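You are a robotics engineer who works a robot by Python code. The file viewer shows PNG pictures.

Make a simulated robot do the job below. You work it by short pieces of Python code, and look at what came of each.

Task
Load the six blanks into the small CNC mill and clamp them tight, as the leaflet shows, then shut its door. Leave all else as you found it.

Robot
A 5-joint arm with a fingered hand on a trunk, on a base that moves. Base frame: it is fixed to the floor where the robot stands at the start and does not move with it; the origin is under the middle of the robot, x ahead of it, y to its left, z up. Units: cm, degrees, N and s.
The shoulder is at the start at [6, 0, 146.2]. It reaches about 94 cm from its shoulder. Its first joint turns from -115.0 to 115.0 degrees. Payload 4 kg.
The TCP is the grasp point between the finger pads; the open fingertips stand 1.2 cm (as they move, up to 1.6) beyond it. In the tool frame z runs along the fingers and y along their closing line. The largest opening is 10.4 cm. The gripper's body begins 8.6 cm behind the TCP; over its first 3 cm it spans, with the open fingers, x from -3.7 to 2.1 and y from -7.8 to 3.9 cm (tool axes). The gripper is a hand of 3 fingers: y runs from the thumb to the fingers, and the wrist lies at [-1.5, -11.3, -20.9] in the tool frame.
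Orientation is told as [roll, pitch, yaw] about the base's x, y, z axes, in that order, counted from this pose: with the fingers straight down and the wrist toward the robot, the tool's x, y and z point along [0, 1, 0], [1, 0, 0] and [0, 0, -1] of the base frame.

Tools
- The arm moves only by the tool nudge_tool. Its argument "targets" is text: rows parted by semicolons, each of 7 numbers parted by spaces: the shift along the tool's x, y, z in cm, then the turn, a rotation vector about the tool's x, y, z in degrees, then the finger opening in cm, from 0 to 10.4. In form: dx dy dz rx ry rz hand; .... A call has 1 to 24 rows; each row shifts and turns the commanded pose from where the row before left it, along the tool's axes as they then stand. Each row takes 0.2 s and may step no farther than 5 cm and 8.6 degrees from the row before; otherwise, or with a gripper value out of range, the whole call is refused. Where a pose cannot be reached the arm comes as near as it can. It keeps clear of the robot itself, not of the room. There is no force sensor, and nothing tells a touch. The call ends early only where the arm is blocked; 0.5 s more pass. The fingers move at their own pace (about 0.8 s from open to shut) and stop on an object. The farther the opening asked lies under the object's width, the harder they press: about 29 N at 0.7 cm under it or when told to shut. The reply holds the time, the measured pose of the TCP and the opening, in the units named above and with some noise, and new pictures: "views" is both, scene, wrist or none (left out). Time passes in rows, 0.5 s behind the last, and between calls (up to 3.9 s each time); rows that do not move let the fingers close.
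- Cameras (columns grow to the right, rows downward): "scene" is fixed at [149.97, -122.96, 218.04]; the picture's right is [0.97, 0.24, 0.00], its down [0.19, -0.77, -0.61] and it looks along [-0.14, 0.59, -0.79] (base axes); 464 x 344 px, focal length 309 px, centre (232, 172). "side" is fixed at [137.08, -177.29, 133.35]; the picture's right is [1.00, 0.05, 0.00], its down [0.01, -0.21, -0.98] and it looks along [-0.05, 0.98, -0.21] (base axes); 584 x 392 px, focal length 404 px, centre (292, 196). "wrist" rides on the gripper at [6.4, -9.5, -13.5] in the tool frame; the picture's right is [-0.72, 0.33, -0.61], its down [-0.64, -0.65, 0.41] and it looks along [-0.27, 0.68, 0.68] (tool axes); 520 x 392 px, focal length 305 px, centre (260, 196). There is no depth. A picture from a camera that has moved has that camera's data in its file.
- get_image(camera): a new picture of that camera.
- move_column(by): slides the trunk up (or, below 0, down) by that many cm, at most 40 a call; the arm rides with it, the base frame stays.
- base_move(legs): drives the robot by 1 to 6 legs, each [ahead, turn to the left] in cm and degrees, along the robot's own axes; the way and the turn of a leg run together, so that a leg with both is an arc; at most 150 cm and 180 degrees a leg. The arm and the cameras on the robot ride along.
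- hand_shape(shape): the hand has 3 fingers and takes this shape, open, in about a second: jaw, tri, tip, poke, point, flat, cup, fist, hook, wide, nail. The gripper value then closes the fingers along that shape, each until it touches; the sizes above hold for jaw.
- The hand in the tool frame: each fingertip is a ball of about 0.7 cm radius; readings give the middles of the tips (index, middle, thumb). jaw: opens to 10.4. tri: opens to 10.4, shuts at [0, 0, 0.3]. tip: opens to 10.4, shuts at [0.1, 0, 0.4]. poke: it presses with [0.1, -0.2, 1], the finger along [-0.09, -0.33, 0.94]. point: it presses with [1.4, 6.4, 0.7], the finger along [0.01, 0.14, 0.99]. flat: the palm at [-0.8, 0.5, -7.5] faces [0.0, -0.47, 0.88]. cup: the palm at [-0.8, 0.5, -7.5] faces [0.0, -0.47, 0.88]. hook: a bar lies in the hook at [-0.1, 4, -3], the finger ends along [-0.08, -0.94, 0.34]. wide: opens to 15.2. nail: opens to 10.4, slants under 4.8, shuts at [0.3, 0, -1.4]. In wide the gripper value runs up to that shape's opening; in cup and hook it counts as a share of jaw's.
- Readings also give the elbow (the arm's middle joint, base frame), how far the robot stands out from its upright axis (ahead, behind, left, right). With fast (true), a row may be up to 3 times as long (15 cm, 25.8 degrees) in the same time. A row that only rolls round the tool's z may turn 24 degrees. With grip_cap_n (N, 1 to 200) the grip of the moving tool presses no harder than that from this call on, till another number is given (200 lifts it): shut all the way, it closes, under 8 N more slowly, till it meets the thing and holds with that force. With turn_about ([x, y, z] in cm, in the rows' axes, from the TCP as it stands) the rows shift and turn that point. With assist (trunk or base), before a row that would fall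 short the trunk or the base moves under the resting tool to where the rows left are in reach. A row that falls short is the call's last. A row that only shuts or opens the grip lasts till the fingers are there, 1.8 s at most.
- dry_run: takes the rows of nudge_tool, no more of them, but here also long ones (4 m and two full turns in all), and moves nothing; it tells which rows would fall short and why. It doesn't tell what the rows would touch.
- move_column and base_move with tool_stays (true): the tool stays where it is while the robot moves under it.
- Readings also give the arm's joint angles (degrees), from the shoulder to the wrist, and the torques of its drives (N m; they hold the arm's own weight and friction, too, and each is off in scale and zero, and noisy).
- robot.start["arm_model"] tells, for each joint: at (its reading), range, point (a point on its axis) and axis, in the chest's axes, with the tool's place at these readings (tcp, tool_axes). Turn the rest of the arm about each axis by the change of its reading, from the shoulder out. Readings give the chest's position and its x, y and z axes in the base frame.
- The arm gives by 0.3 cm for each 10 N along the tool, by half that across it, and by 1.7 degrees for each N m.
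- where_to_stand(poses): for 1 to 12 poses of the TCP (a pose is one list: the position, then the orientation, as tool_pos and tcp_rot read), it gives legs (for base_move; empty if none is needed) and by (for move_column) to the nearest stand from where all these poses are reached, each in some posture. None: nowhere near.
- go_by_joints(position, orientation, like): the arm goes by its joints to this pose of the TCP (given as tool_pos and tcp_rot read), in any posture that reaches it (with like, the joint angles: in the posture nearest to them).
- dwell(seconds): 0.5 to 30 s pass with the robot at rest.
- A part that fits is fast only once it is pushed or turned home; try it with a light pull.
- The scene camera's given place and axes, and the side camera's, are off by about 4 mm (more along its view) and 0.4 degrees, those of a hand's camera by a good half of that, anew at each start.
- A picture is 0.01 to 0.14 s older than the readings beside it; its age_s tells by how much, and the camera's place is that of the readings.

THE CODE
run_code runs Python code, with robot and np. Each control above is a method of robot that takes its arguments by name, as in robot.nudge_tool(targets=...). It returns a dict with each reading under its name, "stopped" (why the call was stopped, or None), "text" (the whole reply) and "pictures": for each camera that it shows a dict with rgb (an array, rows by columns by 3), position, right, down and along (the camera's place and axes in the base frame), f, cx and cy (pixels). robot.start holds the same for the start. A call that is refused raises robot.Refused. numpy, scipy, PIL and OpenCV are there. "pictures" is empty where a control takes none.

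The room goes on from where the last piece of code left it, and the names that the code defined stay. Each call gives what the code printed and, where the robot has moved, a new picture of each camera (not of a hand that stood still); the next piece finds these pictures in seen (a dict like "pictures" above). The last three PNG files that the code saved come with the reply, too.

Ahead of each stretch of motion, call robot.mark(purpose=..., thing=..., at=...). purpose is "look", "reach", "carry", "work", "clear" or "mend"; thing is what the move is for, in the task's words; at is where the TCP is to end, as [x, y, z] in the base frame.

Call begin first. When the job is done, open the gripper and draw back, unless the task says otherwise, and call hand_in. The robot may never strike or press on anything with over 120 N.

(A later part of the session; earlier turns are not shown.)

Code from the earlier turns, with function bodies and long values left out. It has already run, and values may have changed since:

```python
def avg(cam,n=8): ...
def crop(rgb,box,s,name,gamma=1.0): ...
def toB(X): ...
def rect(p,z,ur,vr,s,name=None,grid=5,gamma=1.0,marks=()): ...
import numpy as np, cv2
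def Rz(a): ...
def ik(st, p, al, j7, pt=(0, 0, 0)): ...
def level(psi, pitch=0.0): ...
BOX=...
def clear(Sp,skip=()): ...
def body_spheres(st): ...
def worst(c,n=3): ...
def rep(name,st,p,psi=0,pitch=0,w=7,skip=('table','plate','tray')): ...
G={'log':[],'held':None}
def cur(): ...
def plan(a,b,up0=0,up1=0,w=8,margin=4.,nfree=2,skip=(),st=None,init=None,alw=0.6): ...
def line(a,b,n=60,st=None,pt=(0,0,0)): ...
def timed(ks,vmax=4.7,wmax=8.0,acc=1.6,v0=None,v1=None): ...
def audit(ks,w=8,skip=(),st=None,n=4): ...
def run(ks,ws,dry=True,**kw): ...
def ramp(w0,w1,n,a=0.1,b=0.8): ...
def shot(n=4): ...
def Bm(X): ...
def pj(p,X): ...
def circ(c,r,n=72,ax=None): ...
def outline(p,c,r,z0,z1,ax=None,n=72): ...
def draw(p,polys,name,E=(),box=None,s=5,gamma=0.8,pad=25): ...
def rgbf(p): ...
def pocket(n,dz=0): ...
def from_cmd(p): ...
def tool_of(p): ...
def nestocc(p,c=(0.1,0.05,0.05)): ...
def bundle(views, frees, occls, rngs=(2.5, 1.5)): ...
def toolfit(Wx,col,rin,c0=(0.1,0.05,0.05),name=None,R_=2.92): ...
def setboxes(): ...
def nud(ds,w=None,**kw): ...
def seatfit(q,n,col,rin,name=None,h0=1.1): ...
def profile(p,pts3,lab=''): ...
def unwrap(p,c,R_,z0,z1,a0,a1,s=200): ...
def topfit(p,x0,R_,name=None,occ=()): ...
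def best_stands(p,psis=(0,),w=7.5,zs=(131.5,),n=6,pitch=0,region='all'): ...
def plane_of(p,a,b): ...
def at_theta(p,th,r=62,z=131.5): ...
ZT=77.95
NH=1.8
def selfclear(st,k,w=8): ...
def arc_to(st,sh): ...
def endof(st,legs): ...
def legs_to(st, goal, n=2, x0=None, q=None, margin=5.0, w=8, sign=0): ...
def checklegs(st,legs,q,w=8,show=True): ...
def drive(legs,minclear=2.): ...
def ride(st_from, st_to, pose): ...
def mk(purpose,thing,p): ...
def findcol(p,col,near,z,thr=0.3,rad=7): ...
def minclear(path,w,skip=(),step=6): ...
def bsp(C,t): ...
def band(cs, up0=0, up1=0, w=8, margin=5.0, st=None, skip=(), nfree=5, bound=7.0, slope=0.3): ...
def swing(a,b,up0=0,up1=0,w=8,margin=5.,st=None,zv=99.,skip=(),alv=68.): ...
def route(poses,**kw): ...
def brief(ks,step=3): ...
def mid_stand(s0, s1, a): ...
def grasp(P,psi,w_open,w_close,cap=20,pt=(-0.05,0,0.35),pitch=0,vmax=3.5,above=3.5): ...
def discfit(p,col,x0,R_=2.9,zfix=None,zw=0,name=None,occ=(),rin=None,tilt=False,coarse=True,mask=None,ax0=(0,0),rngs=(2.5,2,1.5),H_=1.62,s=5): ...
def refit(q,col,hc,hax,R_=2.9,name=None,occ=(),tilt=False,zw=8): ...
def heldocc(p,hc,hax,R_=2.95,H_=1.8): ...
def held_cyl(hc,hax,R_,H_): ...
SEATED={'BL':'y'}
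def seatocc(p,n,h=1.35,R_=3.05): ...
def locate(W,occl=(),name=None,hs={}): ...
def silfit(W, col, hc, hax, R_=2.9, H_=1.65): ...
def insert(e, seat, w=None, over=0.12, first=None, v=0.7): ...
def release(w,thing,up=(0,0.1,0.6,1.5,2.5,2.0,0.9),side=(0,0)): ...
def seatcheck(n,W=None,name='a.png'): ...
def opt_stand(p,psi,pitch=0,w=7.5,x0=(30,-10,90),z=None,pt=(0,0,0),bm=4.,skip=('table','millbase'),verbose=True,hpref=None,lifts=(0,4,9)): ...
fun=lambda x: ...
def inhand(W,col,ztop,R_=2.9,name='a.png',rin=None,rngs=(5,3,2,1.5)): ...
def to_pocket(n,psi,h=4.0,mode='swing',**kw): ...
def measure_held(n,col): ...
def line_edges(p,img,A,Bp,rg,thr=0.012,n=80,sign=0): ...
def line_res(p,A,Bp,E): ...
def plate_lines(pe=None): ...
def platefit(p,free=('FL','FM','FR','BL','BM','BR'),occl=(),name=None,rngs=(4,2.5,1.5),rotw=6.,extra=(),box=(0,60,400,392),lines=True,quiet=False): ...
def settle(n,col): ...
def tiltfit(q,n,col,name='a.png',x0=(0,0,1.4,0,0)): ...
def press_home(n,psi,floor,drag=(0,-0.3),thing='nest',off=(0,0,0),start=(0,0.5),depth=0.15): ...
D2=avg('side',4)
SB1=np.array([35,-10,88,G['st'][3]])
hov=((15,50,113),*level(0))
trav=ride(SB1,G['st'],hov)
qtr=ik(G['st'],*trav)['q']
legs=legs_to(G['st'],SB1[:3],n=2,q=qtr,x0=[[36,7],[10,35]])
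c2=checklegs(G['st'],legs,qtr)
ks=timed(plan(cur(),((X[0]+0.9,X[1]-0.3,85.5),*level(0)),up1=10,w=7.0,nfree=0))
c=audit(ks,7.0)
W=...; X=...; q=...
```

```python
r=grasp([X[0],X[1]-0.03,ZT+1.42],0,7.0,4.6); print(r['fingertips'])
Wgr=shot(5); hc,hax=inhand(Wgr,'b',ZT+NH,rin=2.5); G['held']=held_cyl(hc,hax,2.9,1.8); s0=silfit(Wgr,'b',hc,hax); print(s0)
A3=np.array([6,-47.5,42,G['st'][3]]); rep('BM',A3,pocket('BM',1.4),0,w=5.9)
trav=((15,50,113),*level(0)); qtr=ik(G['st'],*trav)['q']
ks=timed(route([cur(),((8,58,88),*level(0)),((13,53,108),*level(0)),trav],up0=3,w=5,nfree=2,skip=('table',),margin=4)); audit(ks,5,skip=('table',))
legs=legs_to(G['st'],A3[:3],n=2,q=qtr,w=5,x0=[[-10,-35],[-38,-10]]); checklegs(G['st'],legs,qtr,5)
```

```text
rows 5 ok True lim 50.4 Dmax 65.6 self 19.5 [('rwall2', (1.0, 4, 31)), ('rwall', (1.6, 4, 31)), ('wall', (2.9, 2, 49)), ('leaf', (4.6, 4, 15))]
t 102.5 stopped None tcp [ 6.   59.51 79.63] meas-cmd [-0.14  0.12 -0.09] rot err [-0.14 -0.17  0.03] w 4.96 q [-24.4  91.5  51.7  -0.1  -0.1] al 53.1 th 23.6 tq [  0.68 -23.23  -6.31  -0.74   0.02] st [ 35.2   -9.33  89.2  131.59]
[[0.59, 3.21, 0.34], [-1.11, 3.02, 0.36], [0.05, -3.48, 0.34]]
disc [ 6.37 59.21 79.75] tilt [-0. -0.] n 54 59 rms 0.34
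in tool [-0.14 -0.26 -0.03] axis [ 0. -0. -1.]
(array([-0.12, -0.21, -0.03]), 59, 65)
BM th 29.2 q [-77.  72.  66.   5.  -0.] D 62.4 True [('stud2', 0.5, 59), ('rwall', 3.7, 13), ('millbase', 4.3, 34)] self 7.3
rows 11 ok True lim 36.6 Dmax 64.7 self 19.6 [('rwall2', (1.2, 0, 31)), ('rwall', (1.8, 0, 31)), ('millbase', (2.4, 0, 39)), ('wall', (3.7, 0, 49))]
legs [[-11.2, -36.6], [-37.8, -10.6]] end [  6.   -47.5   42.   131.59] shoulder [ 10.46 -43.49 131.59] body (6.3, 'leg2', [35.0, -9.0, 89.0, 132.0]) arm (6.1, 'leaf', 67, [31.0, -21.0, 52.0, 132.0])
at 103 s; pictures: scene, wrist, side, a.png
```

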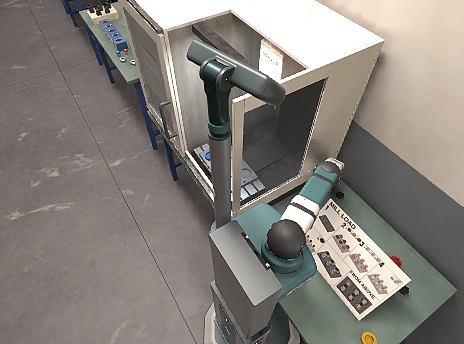

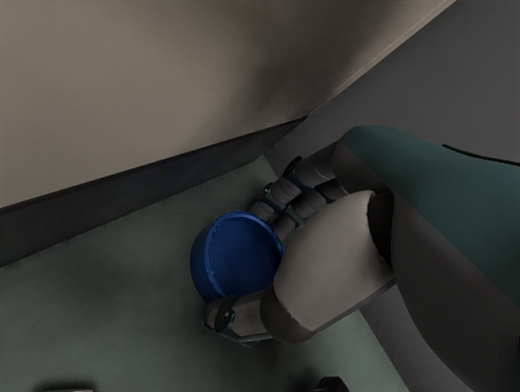

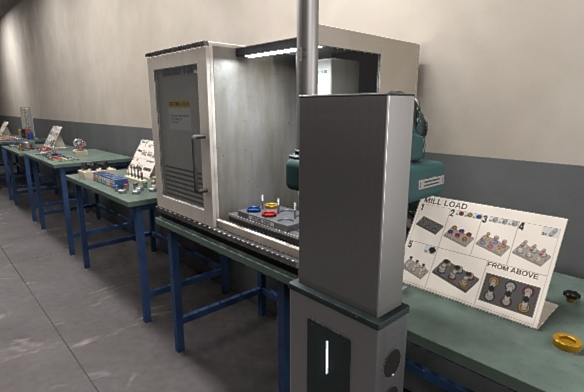

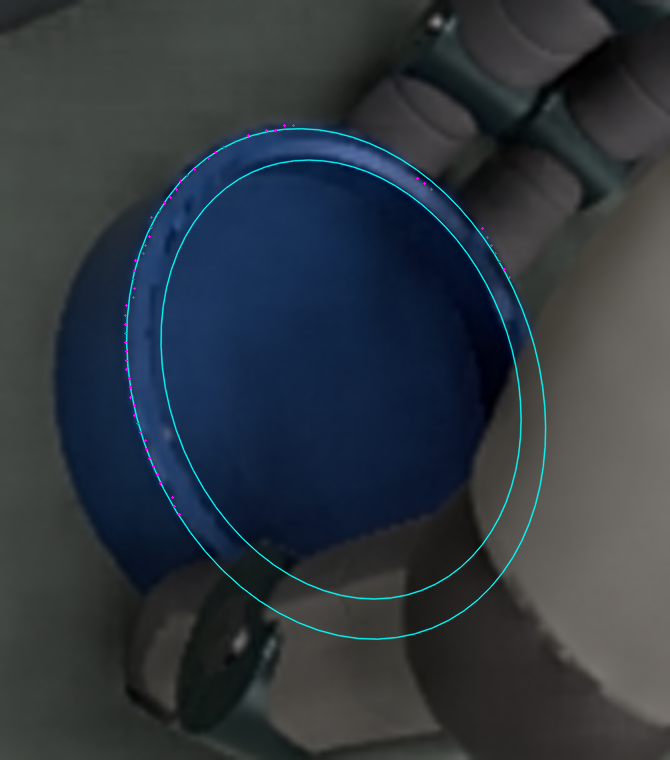

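```python
def measure_held(n,col,name='a.png'):
    W=shot(5); q=locate(W,[heldocc(W,hc,hax)],name); s1=silfit(W,col,hc,hax); hc2=s1[0]+(hc-s0[0])*0.5
    tp,tR=tool_of(q); e=tp+tR@hc2-pocket(n); print('sil',s1,'hc2',hc2,'nest-pocket',e,'tool-cmd',tp-W['cp'],G['r']['fingertips'])
    X=tp+tR@hc2; draw(q,[outline(q,X[:2],2.9,X[2]-1.65,X[2],tR@hax),pj(q,circ(X,2.9,72,tR@hax))],'b.png',s=4); return e,q
mk('carry','blue nest',pocket('BM',1.3))
run(ks,4.6); drive(legs)
G['alj']=level(0); tgt=ik(G['st'],pocket('BM',7.0),*level(0),pt=hc)
path=swing(cur(),(tgt['p'],*level(0)),up1=6,w=5,zv=101,margin=4.5); path+=line((tgt['p'],*level(0)),(tgt['p']-[0,0,3],*level(0)),20)[1:]
ks=timed(path,v1=0.7,acc=1.4); c=audit(ks,5); brief(ks,3)
if c>0.7:
    run(ks,4.6); e,q=measure_held('BM','b')
```

```text
t 105.2 stopped None tcp [ 15.04  50.18 113.12] meas-cmd [0.04 0.18 0.12] rot err [ 0.06  0.13 -0.2 ] w 4.91 q [-20.   30.4 110.    2.5   0.1] al 52.9 th 19.2 tq [  0.19 -16.57  -7.1   -0.75   0.07] st [ 35.2   -9.33  89.2  131.59]
legs [[-11.2, -36.6], [-37.8, -10.6]] end [  6.   -47.5   42.   131.59] shoulder [ 10.46 -43.48 131.59] body (6.3, 'leg2', [35.0, -9.0, 89.0, 132.0]) arm (6.2, 'leaf', 67, [31.0, -21.0, 52.0, 132.0])
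t 109.8 stopped None tcp [ 36.16   8.31 113.05] meas-cmd [0. 0. 0.] rot err [0. 0. 0.] w 4.91 q [-20.   30.5 109.8   2.6   0.1] al 52.9 th -27.6 tq [  0.17 -17.09  -7.09  -0.78  -0.03] st [  6.67 -47.21  42.4  131.51]
rows 24 ok True lim 4.9 Dmax 62.0 self 2.7 [('stud2', (0.9, 23, 57)), ('plate', (2.1, 23, 65)), ('rwall', (3.5, 23, 13)), ('millbase', (6.2, 23, 65))]
[[35, 8, 113, 54, -22], [25, 4, 109, 59, -29], [15, -3, 104, 64, -41], [5, -10, 100, 69, -57], [-8, -9, 100, 65, -74], [-17, 0, 103, 60, -79], [-24, 12, 104, 55, -79], [-26, 18, 99, 53, -77]]
t 115.6 stopped None tcp [-25.98  18.23  96.26] meas-cmd [-0.1  -0.06 -0.12] rot err [-0.04 -0.14  0.06] w 4.87 q [-77.4  69.   66.9   7.   -0.2] al 52.9 th 29.8 tq [  0.63 -23.52  -7.6   -0.86   0.01] st [  6.66 -47.21  42.4  131.51]
platefit [ 0.01  0.06  0.   -0.01 -0.12  0.02] n 358 380 rms 0.38
sil (array([-0.06, -0.27, -0.03]), 66, 76) hc2 [-0.07 -0.29 -0.03] nest-pocket [-0.23 -0.04  3.88] tool-cmd [-0.19  0.02 -0.12] [[0.68, 3.1, 0.39], [-1.09, 3.01, 0.35], [0.05, -3.48, 0.34]]
at 116 s; pictures: scene, wrist, side, a.png, b.png
```

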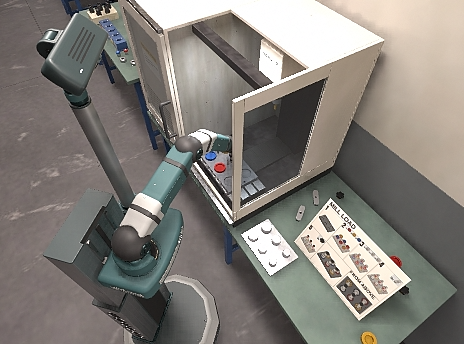

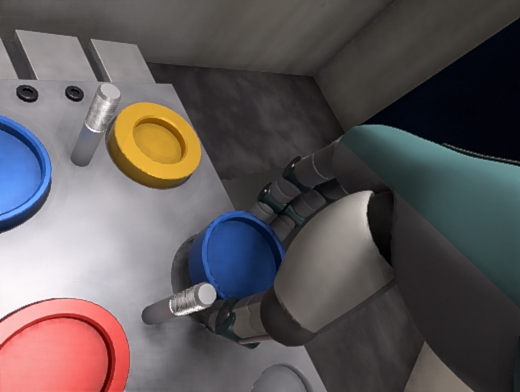

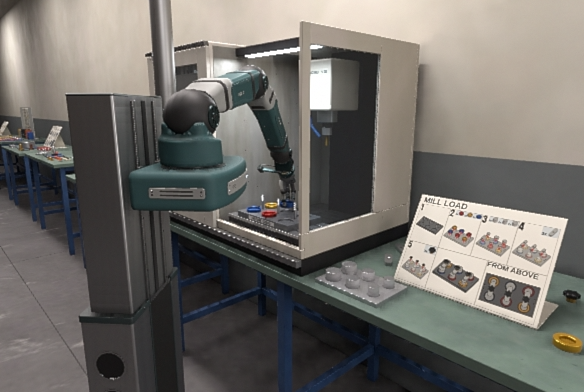

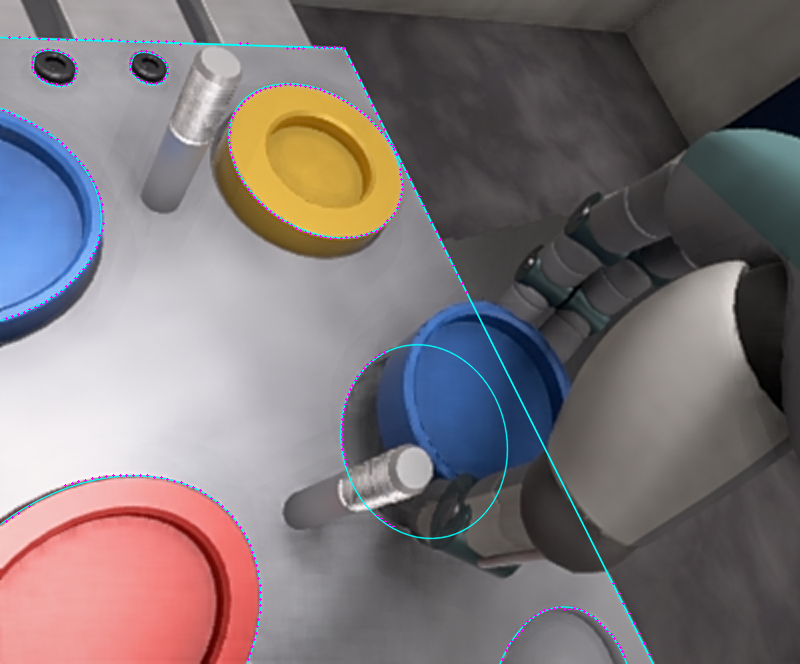

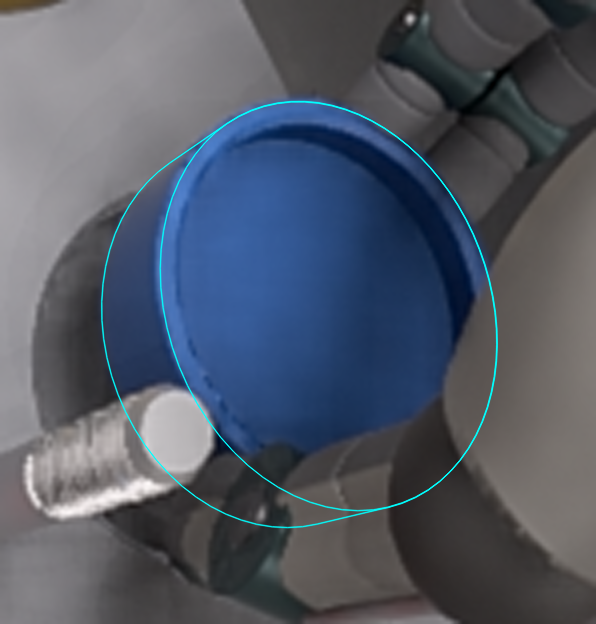

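```python
r=insert(e,1.35,over=0.03); e2=settle('BM','b')
```

```text
t 117.1 stopped None tcp [-25.77  18.31  93.76] meas-cmd [-0.11 -0.01 -0.06] rot err [ 0.27 -0.07  0.24] w 4.86 q [-77.2  72.4  64.9   5.6  -0.3] al 52.9 th 29.6 tq [ -1.08 -22.46  -6.24  -0.76   0.09] st [  6.66 -47.22  42.4  131.51]
platefit [ 0.01  0.06  0.06 -0.06 -0.05  0.06] n 332 368 rms 0.40
sil (array([-0.08, -0.5 , -0.03]), 34, 57) nest-pocket [ 0.17 -0.15  1.38] tool-cmd [-0.16  0.08 -0.06]
at 117 s; pictures: scene, wrist, side, b.png
```

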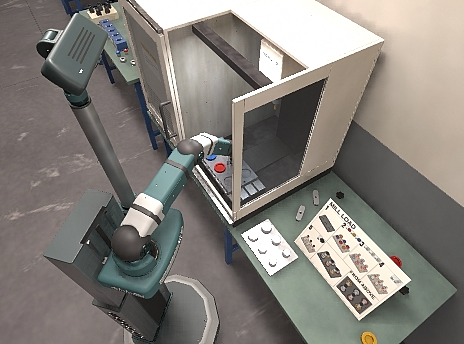

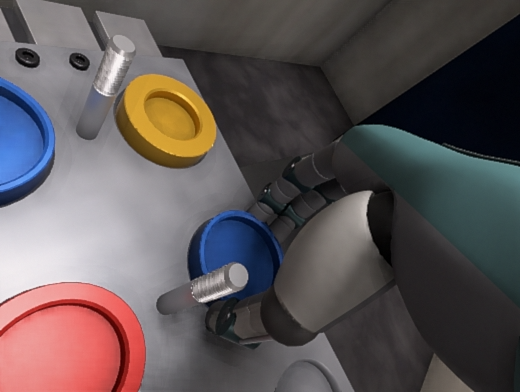

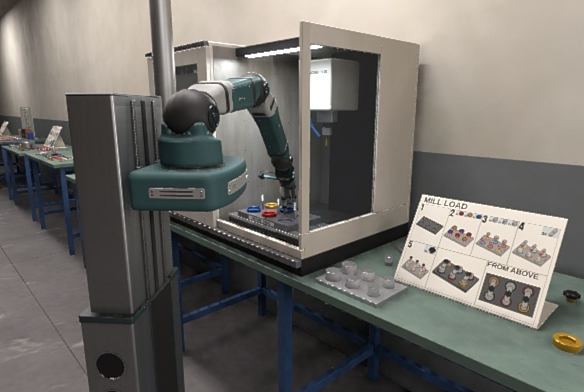

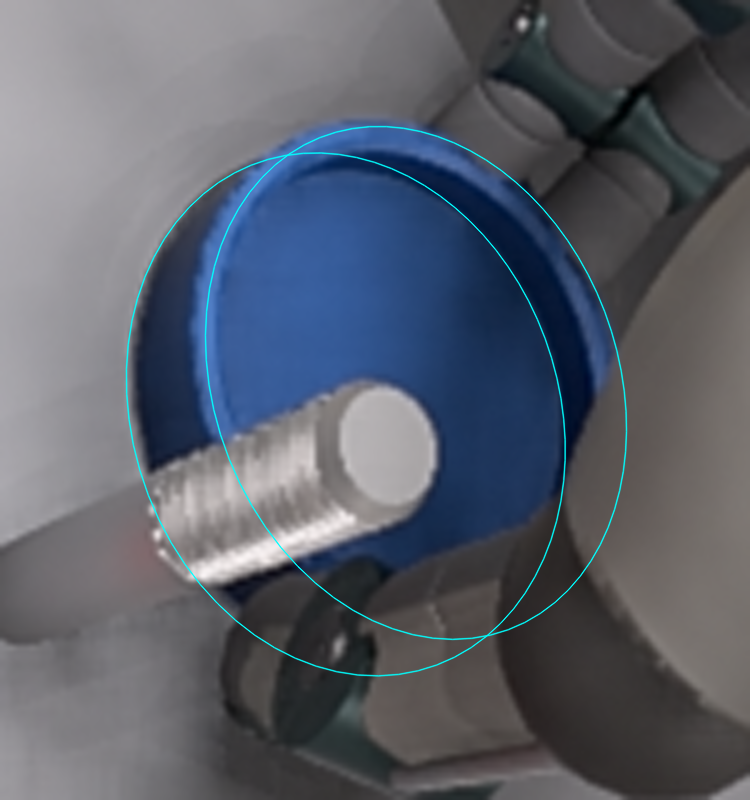

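```python
r=nud([(-0.1,-0.14,0.02),(0,0,-0.12)]); e2=settle('BM','b')
```

```text
t 117.6 stopped None tcp [-25.77  18.26  93.77] meas-cmd [-0.01  0.08  0.05] rot err [0.22 0.01 0.12] w 4.86 q [-77.2  72.3  65.1   5.5  -0.2] al 52.9 th 29.6 tq [ -2.76 -21.9   -5.49  -0.38   0.11] st [  6.67 -47.22  42.4  131.51]
platefit [ 0.02  0.06  0.06 -0.05 -0.06  0.05] n 327 363 rms 0.40
sil (array([-0.09, -0.5 , -0.03]), 31, 58) nest-pocket [ 0.18 -0.18  1.39] tool-cmd [-0.07  0.18  0.05]
at 118 s; pictures: scene, wrist, side, b.png
```

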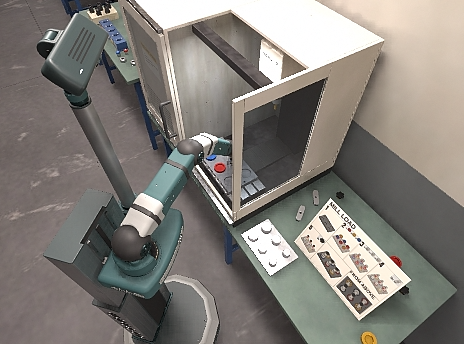

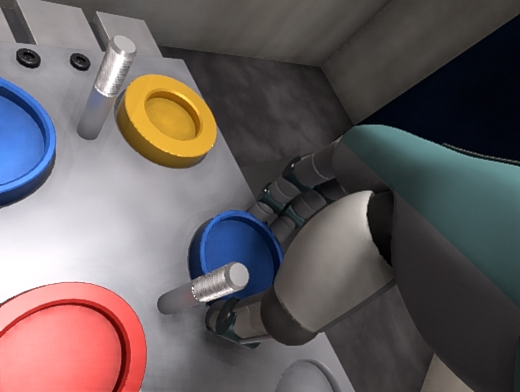

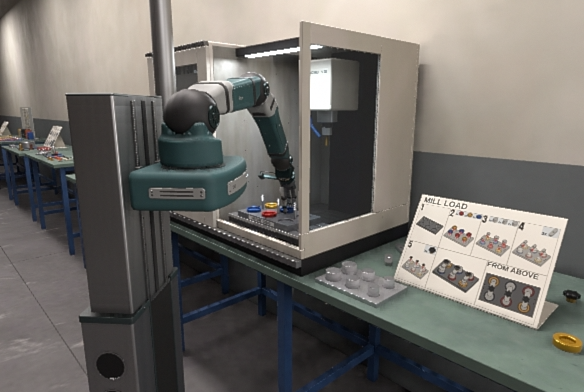

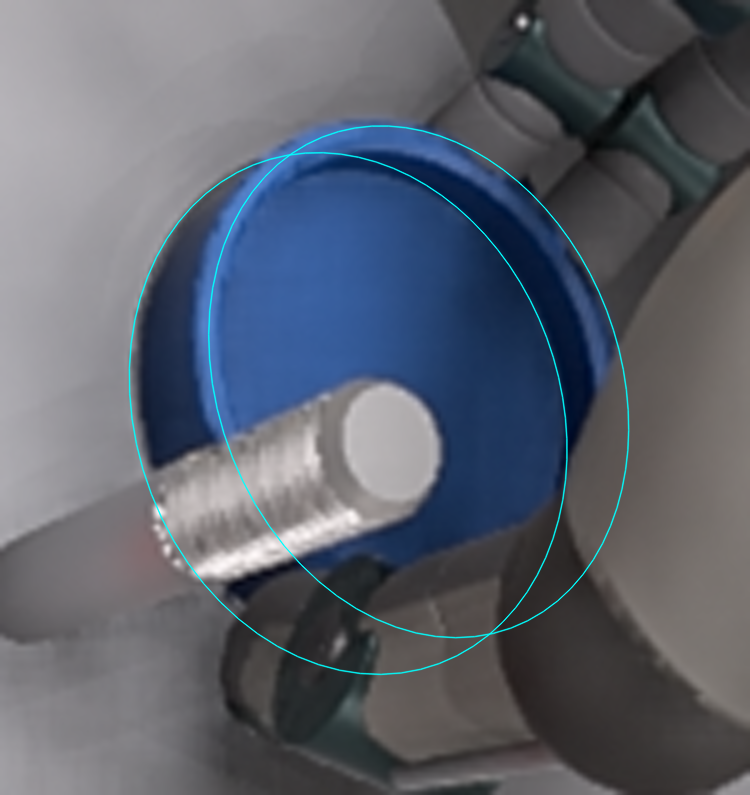

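```python
r=release(6.0,'blue nest',up=(0.03,0,0.15,0.6,1.5,2.3,1.6,0.6),side=(0.1,0.1))
q=seatcheck('BM'); D2=avg('side',4); crop(D2['rgb'],(240,192,300,225),12,'c.png',0.8)
```

```text
t 119.6 stopped None tcp [-25.83  18.14 100.34] meas-cmd [-0.17 -0.14 -0.16] rot err [ 0.19 -0.12  0.23] w 6.09 q [-77.2  63.7  70.2   9.   -0.3] al 52.9 th 29.6 tq [  0.84 -22.39  -7.48  -0.65  -0.05] st [  6.66 -47.22  42.4  131.51]
platefit [-0.05  0.1   0.13  0.01 -0.07  0.05] n 320 332 rms 0.31
disc [-25.66  18.1   93.6 ] tilt [ 0.64 -0.4 ] n 110 112 rms 0.29
seat BM [-0.02 -0.02  1.19]
at 120 s; pictures: scene, wrist, side, a.png, c.png
```

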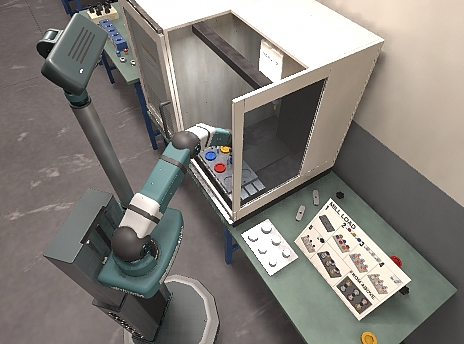

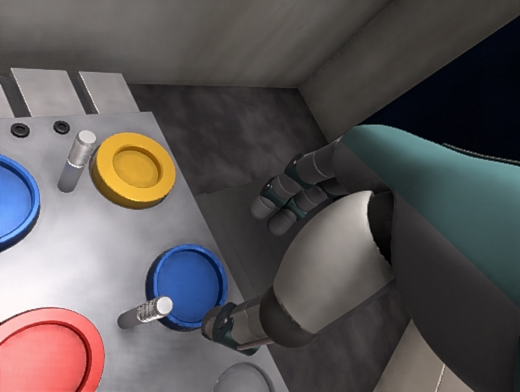

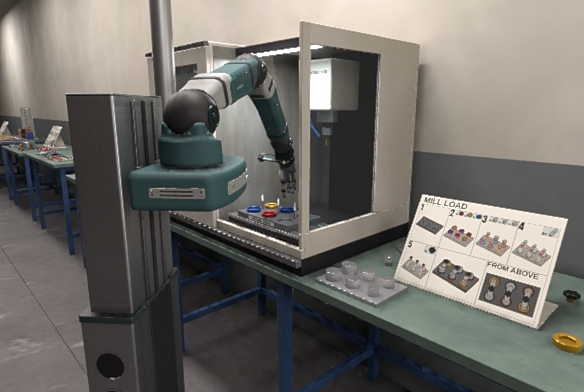

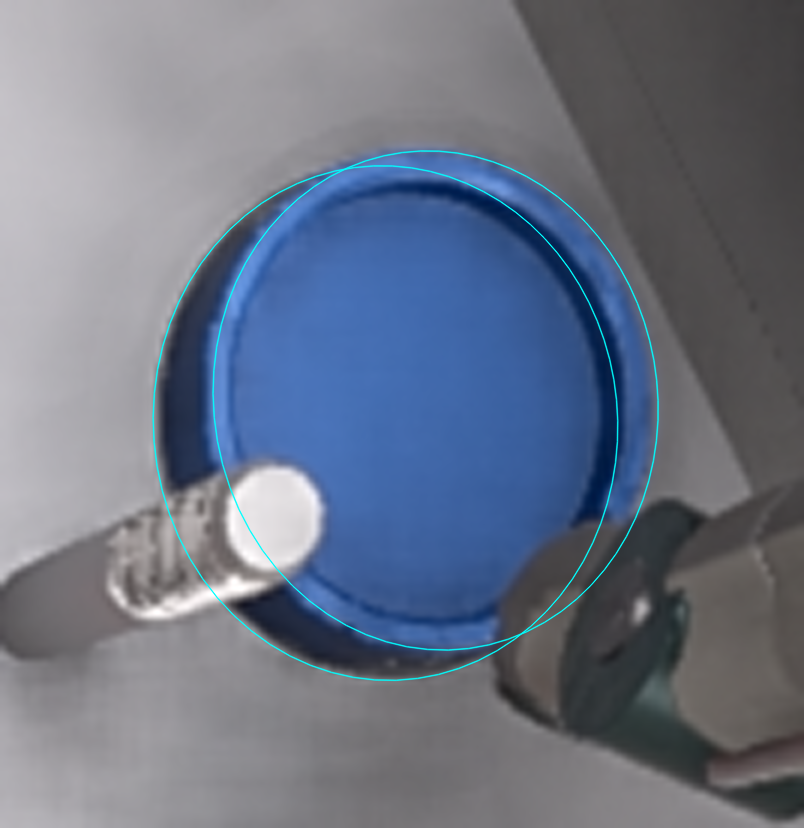

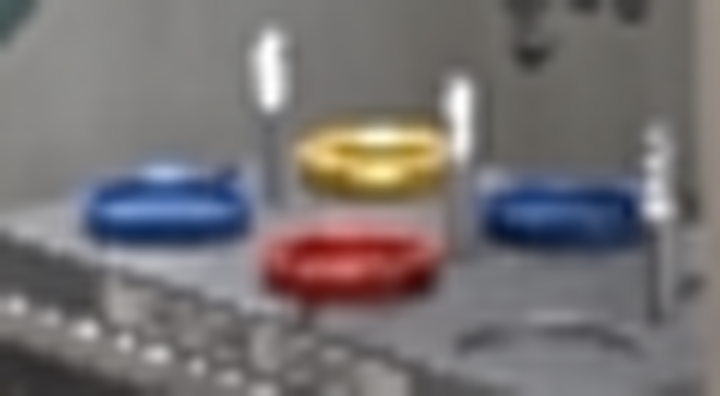

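```python
SEATED['BM']='b'
BOX['leg2']=(72,78,1,66,0,74); BOX['leg1']=(-14,-9,1,66,0,74)
SE=np.array([119,22,125,G['st'][3]]); rep('red2',SE,(55.9,52.4,79.7),0,w=7.5); print(worst(clear(body_spheres(SE))))
hov=((79,44,97),*level(0)); trav=ride(SE,G['st'],hov); qtr=ik(G['st'],*trav)['q']; print(trav,qtr)
legs=legs_to(G['st'],SE[:3],q=qtr,x0=[[20,-45],[45,0],[95,128]],margin=9); c2=checklegs(G['st'],legs,qtr)
ks=timed(swing(cur(),trav,up0=2,w=7.2,zv=100,margin=4.5)); c=audit(ks,7.2); brief(ks)
sH=endof(G['st'],legs[:2]); print(sH)
```

```text
red2 th 65.5 q [-31.  85.  68. -10.  -0.] D 61.8 True [('leaf', 7.6, 18), ('wall', 11.5, 49), ('leg2', 12.5, 54)] self 16.8
[('leg2', 9.5, 5), ('wall', 16.0, 29), ('table', 28.9, 46)]
(array([23.33, -4.71, 97.  ]), np.float64(53.0010777846664), np.float64(-0.0)) [-27.81  43.67 137.75 -38.41  -0.  ]
legs [[52.0, -62.0], [66.3, 66.8], [48.2, 77.8]] end [119.    22.   124.98 131.51] shoulder [115.56  26.91 131.51] body (8.8, 'leg2', [85.0, -40.0, 11.0, 132.0]) arm (12.3, 'leaf', 41, [119.0, 22.0, 125.0, 132.0])
rows 18 ok True lim 4.8 Dmax 60.2 self 2.5 [('stud2', (2.6, 0, 54)), ('rwall', (3.7, 0, 14)), ('stud3', (6.7, 0, 54)), ('plate', (8.3, 0, 34))]
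[[-26, 17, 102, 53, -78], [-22, 6, 105, 58, -80], [-13, -4, 104, 64, -78], [-2, -12, 101, 70, -68], [10, -9, 98, 66, -47], [20, -5, 97, 55, -31]]
[115.96 -22.5   47.21 131.51]
at 120 s; pictures: none, as the robot has not moved
```

```python
mk('reach','red nest',(55.9,52.4,79.7))
r=run(ks,ramp(6,7.4,len(ks),0.4,0.9)); drive(legs); Wend=shot(6)
crop(Wend['rgb'],(0,0,520,392),2,'a.png',0.75)
rect(Wend,79.3,(10,82),(15,70),14,'b.png',5,0.75);
```

```text
t 123.6 stopped None tcp [23.11 -5.1  97.02] meas-cmd [-0.22 -0.38  0.02] rot err [ 0.04  0.09 -0.21] w 7.44 q [-27.7  43.7 137.9 -38.6   0.2] al 53.0 th -19.9 tq [  1.13 -15.54  -1.83  -0.67  -0.02] st [  6.66 -47.22  42.4  131.51]
legs [[52.0, -62.0], [66.3, 66.8], [48.2, 77.8]] end [119.    22.   124.98 131.51] shoulder [115.56  26.91 131.51] body (8.8, 'leg2', [85.0, -40.0, 11.0, 132.0]) arm (12.4, 'tray', 34, [7.0, -47.0, 42.0, 132.0])
t 133.7 stopped None tcp [81.34 44.55 96.8 ] meas-cmd [0. 0. 0.] rot err [0. 0. 0.] w 7.44 q [-27.7  43.9 137.9 -38.8   0. ] al 53.0 th 61.0 tq [  0.75 -15.16  -1.83  -0.69  -0.01] st [120.62  21.29 123.3  131.49]
at 134 s; pictures: scene, wrist, side, a.png, b.png
```

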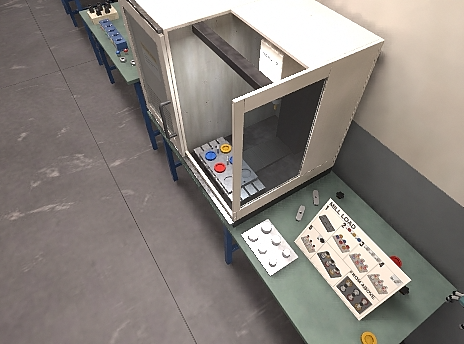

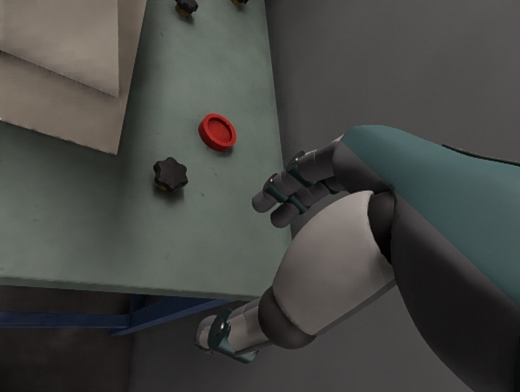

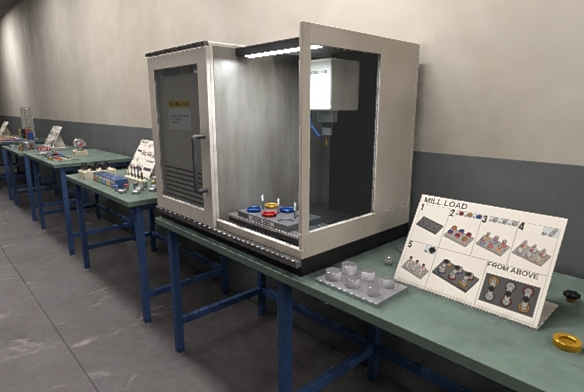

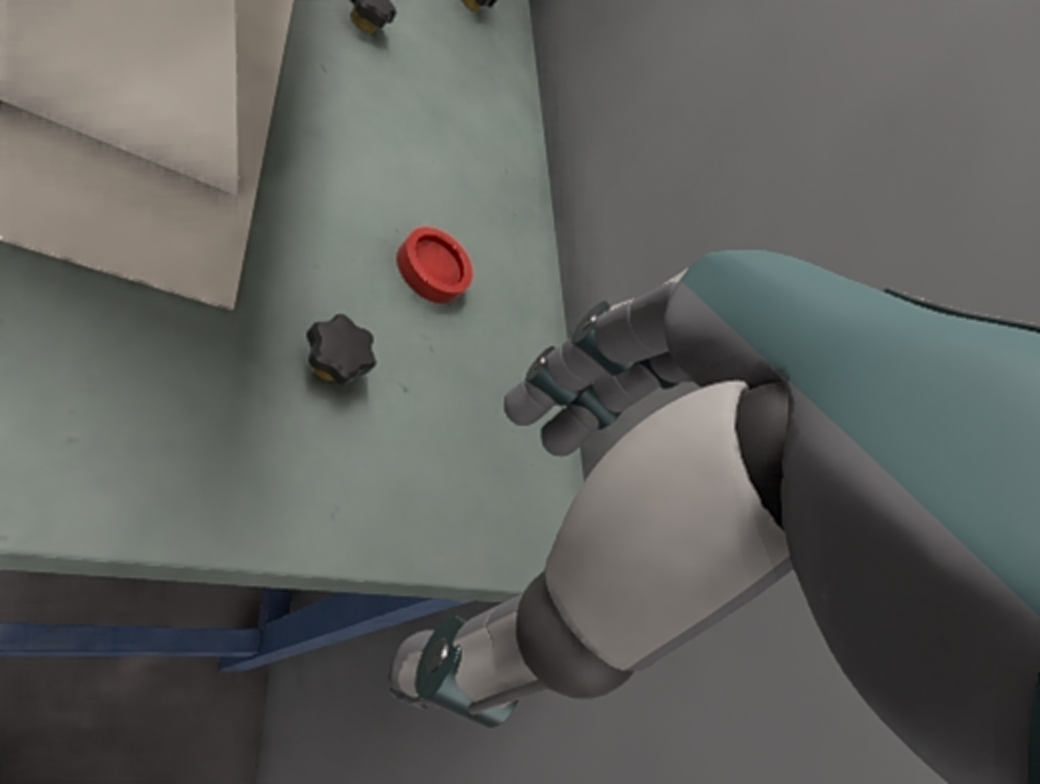

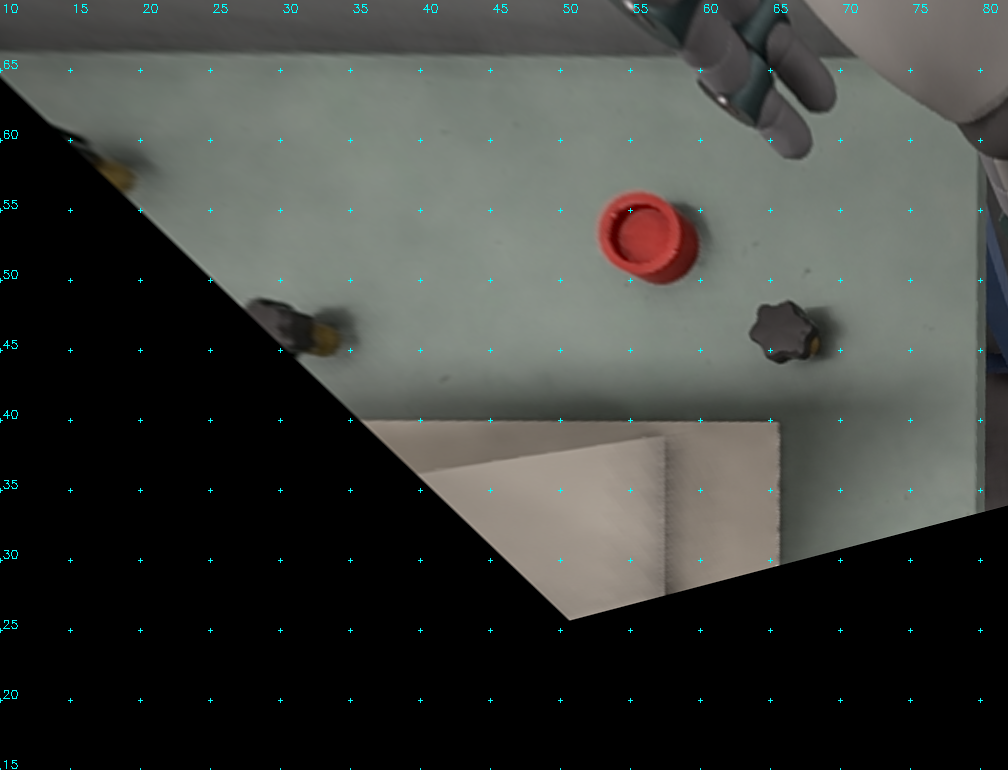

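```python
BOX['foot']=(22,65.3,21,40.2,77.9,78.5); BOX['fin1']=(56,58,24,38.5,78,90); BOX['fin2']=(29,31.5,24,38.5,78,90)
q=from_cmd(Wend); X=findcol(q,'r',(56,52.5),79); X=discfit(q,'r',[X[0],X[1],ZT+NH],zw=60)
ks=timed(plan(cur(),((X[0],X[1],85.5),*level(0)),up1=7,w=7.4,nfree=0)); c=audit(ks,7.4)
if c>3:
    r=run(ks,7.4); Wk=shot(5); q=from_cmd(Wk); X=discfit(q,'r',[X[0],X[1],ZT+NH],zw=60)
    r=grasp([X[0],X[1],ZT+1.42],0,7.4,4.6); print(r['fingertips'])
    Wgr=shot(5); hc,hax=inhand(Wgr,'r',ZT+NH,rin=2.15); G['held']=held_cyl(hc,hax,2.9,1.8); s0=silfit(Wgr,'r',hc,hax); print(s0)
SL=np.array([-58,-42,5,G['st'][3]]); rep('BR',SL,pocket('BR',1.4),0,w=5.9); rep('FR',SL,pocket('FR',1.4),-5,w=5.9); print(worst(clear(body_spheres(SL))))
```

```text
disc [56.1  53.08 79.75] tilt [-0.  0.] n 157 158 rms 0.27
rows 10 ok True lim 11.9 Dmax 60.9 self 10.3 [('leaf', (4.0, 5, 31)), ('table', (6.4, 9, 34)), ('fin1', (8.8, 9, 31)), ('wall', (10.8, 9, 49))]
t 136.9 stopped None tcp [56.2  53.19 85.49] meas-cmd [ 0.1   0.11 -0.01] rot err [-0.09  0.04 -0.28] w 7.44 q [-31.6  77.9  71.2  -6.2   0.2] al 52.9 th 64.9 tq [  0.63 -21.95  -5.91  -0.67   0.01] st [120.63  21.27 123.3  131.49]
disc [55.99 53.17 79.74] tilt [-0.  0.] n 134 138 rms 0.24
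rows 4 ok True lim 59.0 Dmax 63.6 self 16.9 [('fin1', (4.8, 3, 31)), ('leaf', (7.6, 0, 31)), ('foot', (10.4, 3, 54)), ('wall', (10.8, 3, 49))]
t 139.8 stopped None tcp [56.12 53.19 79.62] meas-cmd [ 0.15  0.07 -0.1 ] rot err [-0.09  0.04 -0.29] w 4.92 q [-31.6  87.7  61.4  -6.1   0.1] al 53.0 th 64.9 tq [  0.52 -22.88  -5.95  -0.79  -0.01] st [120.64  21.26 123.3  131.49]
[[0.6, 3.32, 0.4], [-1.1, 3.12, 0.42], [0.07, -3.36, 0.25]]
disc [56.04 53.03 79.75] tilt [ 0. -0.] n 90 90 rms 0.27
in tool [ 0.05 -0.11 -0.03] axis [ 0. -0. -1.]
(array([ 0.04, -0.09, -0.03]), 90, 90)
BR th -32.4 q [-53.  69.  72.   2.  -0.] D 60.6 True [('stud3', 1.2, 54), ('millbase', 4.3, 34), ('stud2', 6.3, 59)] self 14.6
FR th -37.4 q [-48.  60.  94. -12.   6.] D 52.9 True [('stud3', 0.9, 41), ('millbase', 4.3, 44), ('rwall', 8.0, 49)] self 15.7
[('handle', 13.2, 126), ('lbody', 18.8, 126), ('table', 24.0, 46)]
at 140 s; pictures: scene, wrist, side, a.png
```

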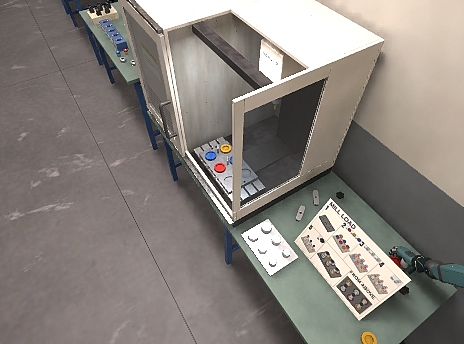

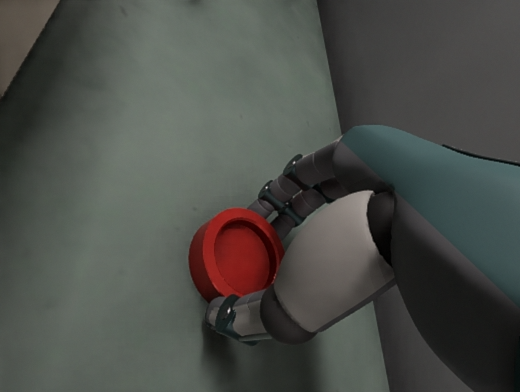

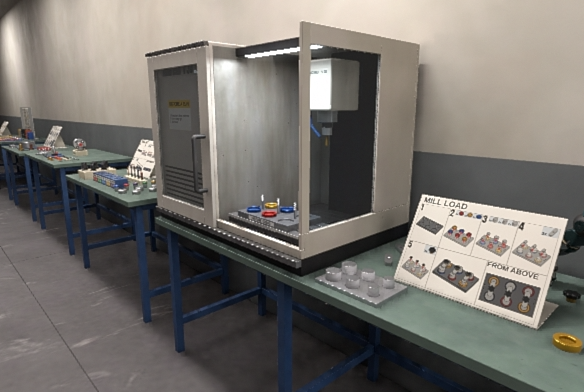

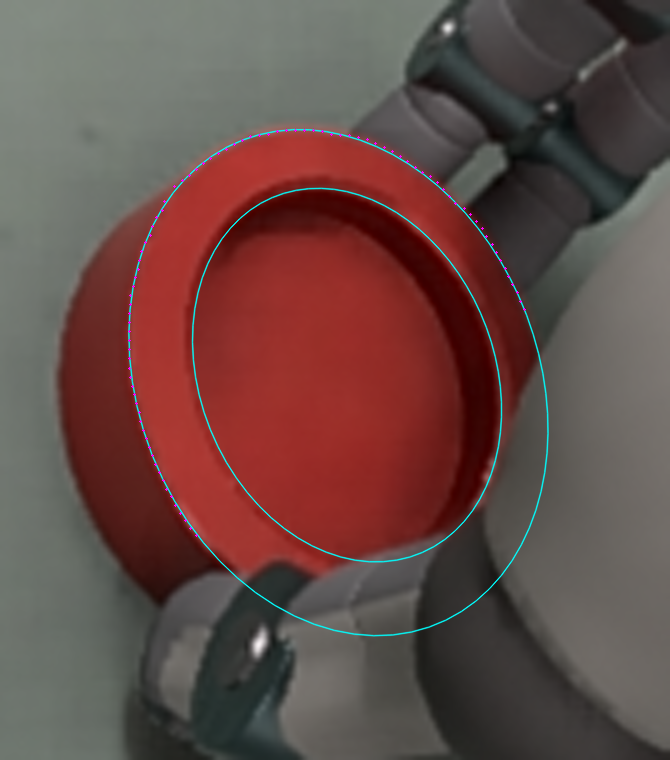

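```python
mk('carry','red nest',pocket('BR',1.3))
trav=((78,47,103),*level(0)); qtr=ik(G['st'],*trav)['q']; print(qtr)
ks=timed(route([cur(),((62,52,91),*level(0)),trav],up0=5,w=5,nfree=2,skip=('table',),margin=5)); c=audit(ks,5,skip=('table',))
legs=legs_to(G['st'],SL[:3],q=qtr,w=5,x0=[[-45,-70],[-62,-56],[-125,8]],margin=10); c2=checklegs(G['st'],legs,qtr,5)
if c>3 and c2>8:
    run(ks,4.6); drive(legs)
    G['alj']=level(0); tgt=ik(G['st'],pocket('BR',7.0),*level(0),pt=hc)
    path=plan(cur(),(tgt['p'],*level(0)),up1=9,w=5,nfree=0); path+=line((tgt['p'],*level(0)),(tgt['p']-[0,0,3],*level(0)),20)[1:]
    ks=timed(path,v1=0.7,acc=1.4); c=audit(ks,5); brief(ks,2)
    Wl=shot(4)
```

```text
[-26.98  33.41 134.13 -24.54  -0.  ]
rows 10 ok True lim 12.9 Dmax 62.7 self 13.4 [('leaf', (5.2, 3, 31)), ('fin1', (5.7, 0, 31)), ('foot', (10.1, 0, 65)), ('wall', (11.1, 0, 49))]
legs [[-52.3, -83.7], [-84.2, -50.0], [-93.0, 15.5]] end [-58.   -42.     4.97 131.49] shoulder [-52.02 -41.48 131.49] body (9.5, 'leg1', [-15.0, -41.0, -2.0, 131.0]) arm (12.7, 'rwall', 39, [-50.0, -41.0, 4.0, 131.0])
t 142.3 stopped None tcp [ 78.03  47.   103.16] meas-cmd [ 0.03 -0.    0.16] rot err [0.14 0.04 0.02] w 4.93 q [-26.8  32.9 134.4 -24.3  -0.2] al 53.0 th 60.1 tq [  0.28 -15.05  -3.58  -0.86   0.07] st [120.64  21.26 123.3  131.49]
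legs [[-52.3, -83.7], [-84.2, -50.0], [-93.0, 15.5]] end [-57.99 -42.01   4.97 131.49] shoulder [-52.02 -41.49 131.49] body (9.5, 'leg1', [-15.0, -41.0, -2.0, 131.0]) arm (13.0, 'rwall', 39, [-50.0, -41.0, 4.0, 131.0])
t 154.7 stopped None tcp [-14.48 -12.18 103.27] meas-cmd [0. 0. 0.] rot err [0. 0. 0.] w 4.93 q [-26.9  33.  134.3 -24.3  -0.2] al 53.0 th -60.7 tq [  0.65 -14.81  -3.7   -0.88   0.  ] st [-58.47 -35.25   2.4  131.34]
rows 12 ok True lim 14.1 Dmax 54.9 self 14.0 [('stud3', (1.3, 9, 67)), ('plate', (2.1, 11, 66)), ('rwall', (4.9, 3, 49)), ('millbase', (6.2, 11, 66))]
[[-14, -11, 103, 53, -28], [-13, -5, 104, 53, -33], [-13, 4, 105, 53, -40], [-14, 12, 105, 53, -47], [-16, 18, 101, 53, -52], [-16, 18, 97, 53, -52]]
at 155 s; pictures: scene, wrist, side
```

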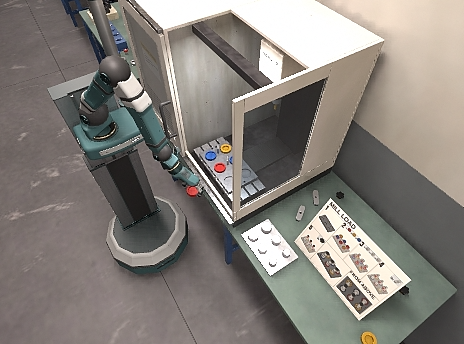

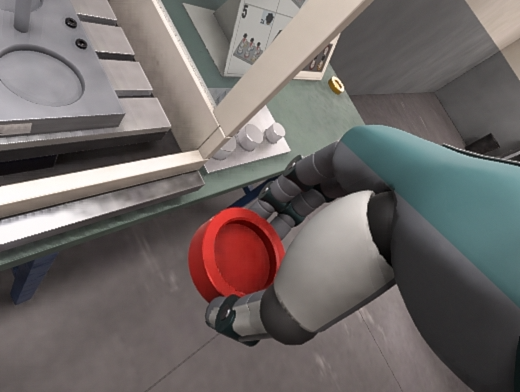

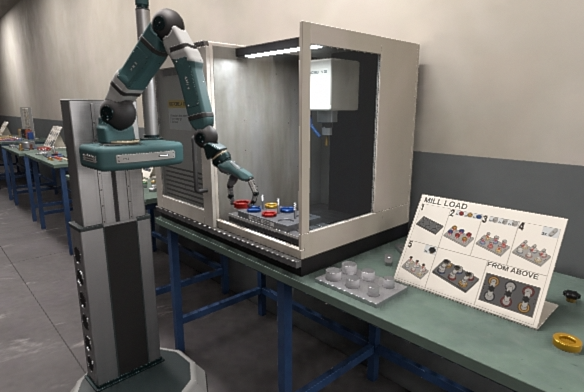

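```python
run(ks,4.6); e,q=measure_held('BR','r')
```

```text
t 157.5 stopped None tcp [-15.77  17.9   96.37] meas-cmd [ 0.11 -0.21 -0.01] rot err [ 0.08 -0.06  0.01] w 4.89 q [-51.9  59.5  88.8  -5.4  -0.2] al 52.9 th -35.7 tq [  0.69 -20.96  -6.46  -0.79   0.06] st [-58.41 -35.23   2.4  131.4 ]
platefit [ 0.24  0.12  0.06  0.06  0.2  -0.3 ] n 197 200 rms 0.33
sil (array([ 0.11, -0.06, -0.03]), 86, 89) hc2 [ 0.12 -0.07 -0.03] nest-pocket [0.16 0.11 3.96] tool-cmd [ 0.19  0.04 -0.04] [[0.73, 3.3, 0.43], [-1.1, 3.12, 0.42], [0.01, -3.23, 0.3]]
at 157 s; pictures: scene, wrist, side, a.png, b.png
```

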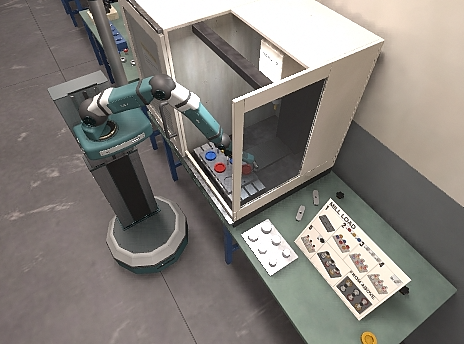

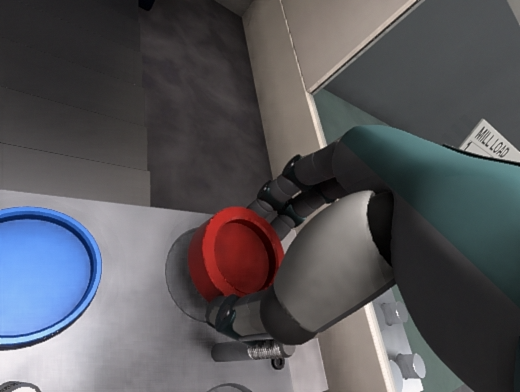

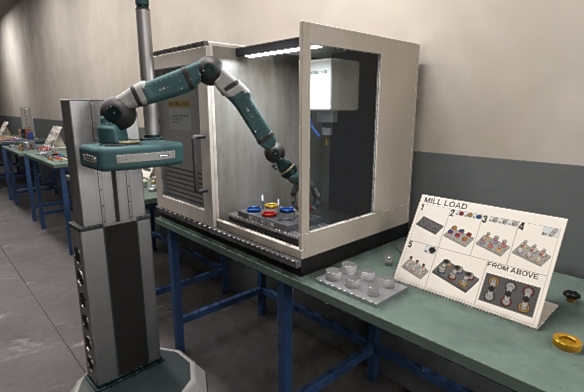

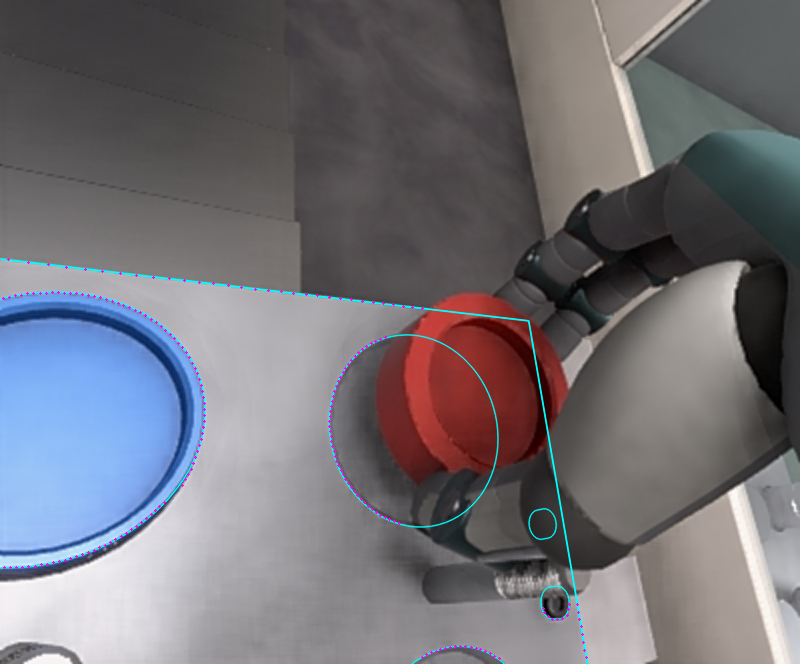

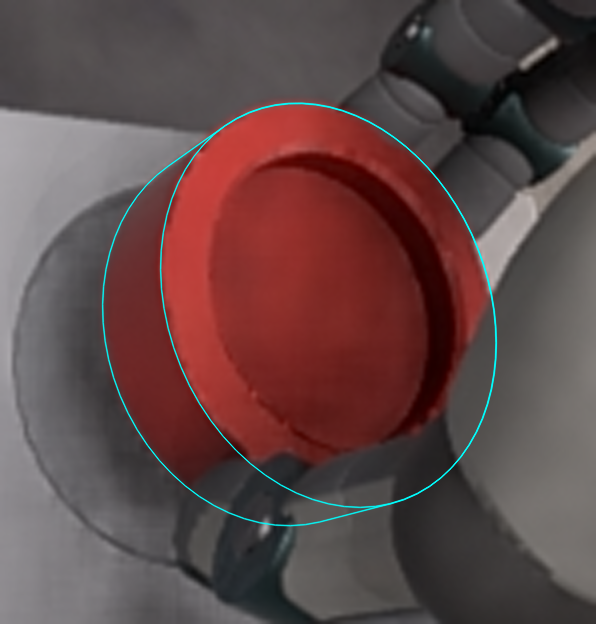

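```python
NT=1.22
def locate(W,occl=(),name=None,skip=()):
    vis=lambda n:(Bm(pocket(n))-W['position'])@W['along']>6
    free=[n for n in ('FL','FM','FR','BL','BM','BR') if n not in SEATED and n not in skip]
    ig=rgbf(W); extra=[(lambda q,n=n:pj(q,circ(pocket(n,NT),2.9)),ig,0,0.015,pocket(n)) for n in SEATED if n not in skip]
    return platefit(W,free,list(occl),name,extra=extra)
e,q=measure_held('BR','r',None)
r=insert(e,1.33,over=0.03); e2=settle('BR','r')
```

```text
platefit [ 0.21  0.11  0.04  0.08  0.13 -0.26] n 198 202 rms 0.25
sil (array([ 0.11, -0.06, -0.03]), 85, 88) hc2 [ 0.12 -0.07 -0.03] nest-pocket [0.15 0.11 3.95] tool-cmd [ 0.18  0.04 -0.05] [[0.73, 3.3, 0.43], [-1.1, 3.12, 0.42], [0.01, -3.23, 0.3]]
t 158.8 stopped None tcp [-16.    17.79  93.77] meas-cmd [ 0.03 -0.21  0.05] rot err [ 0.16 -0.12 -0.07] w 4.91 q [-52.   62.9  87.3  -7.5  -0.1] al 52.7 th -35.6 tq [  0.43 -19.7   -5.08  -0.62   0.01] st [-58.4  -35.23   2.4  131.42]
platefit [ 0.19  0.17 -0.11  0.05  0.11 -0.15] n 165 167 rms 0.23
sil (array([ 0.15, -0.1 , -0.03]), 73, 81) nest-pocket [-0.01  0.02  1.4 ] tool-cmd [0.23 0.07 0.06]
at 159 s; pictures: scene, wrist, side, b.png
```

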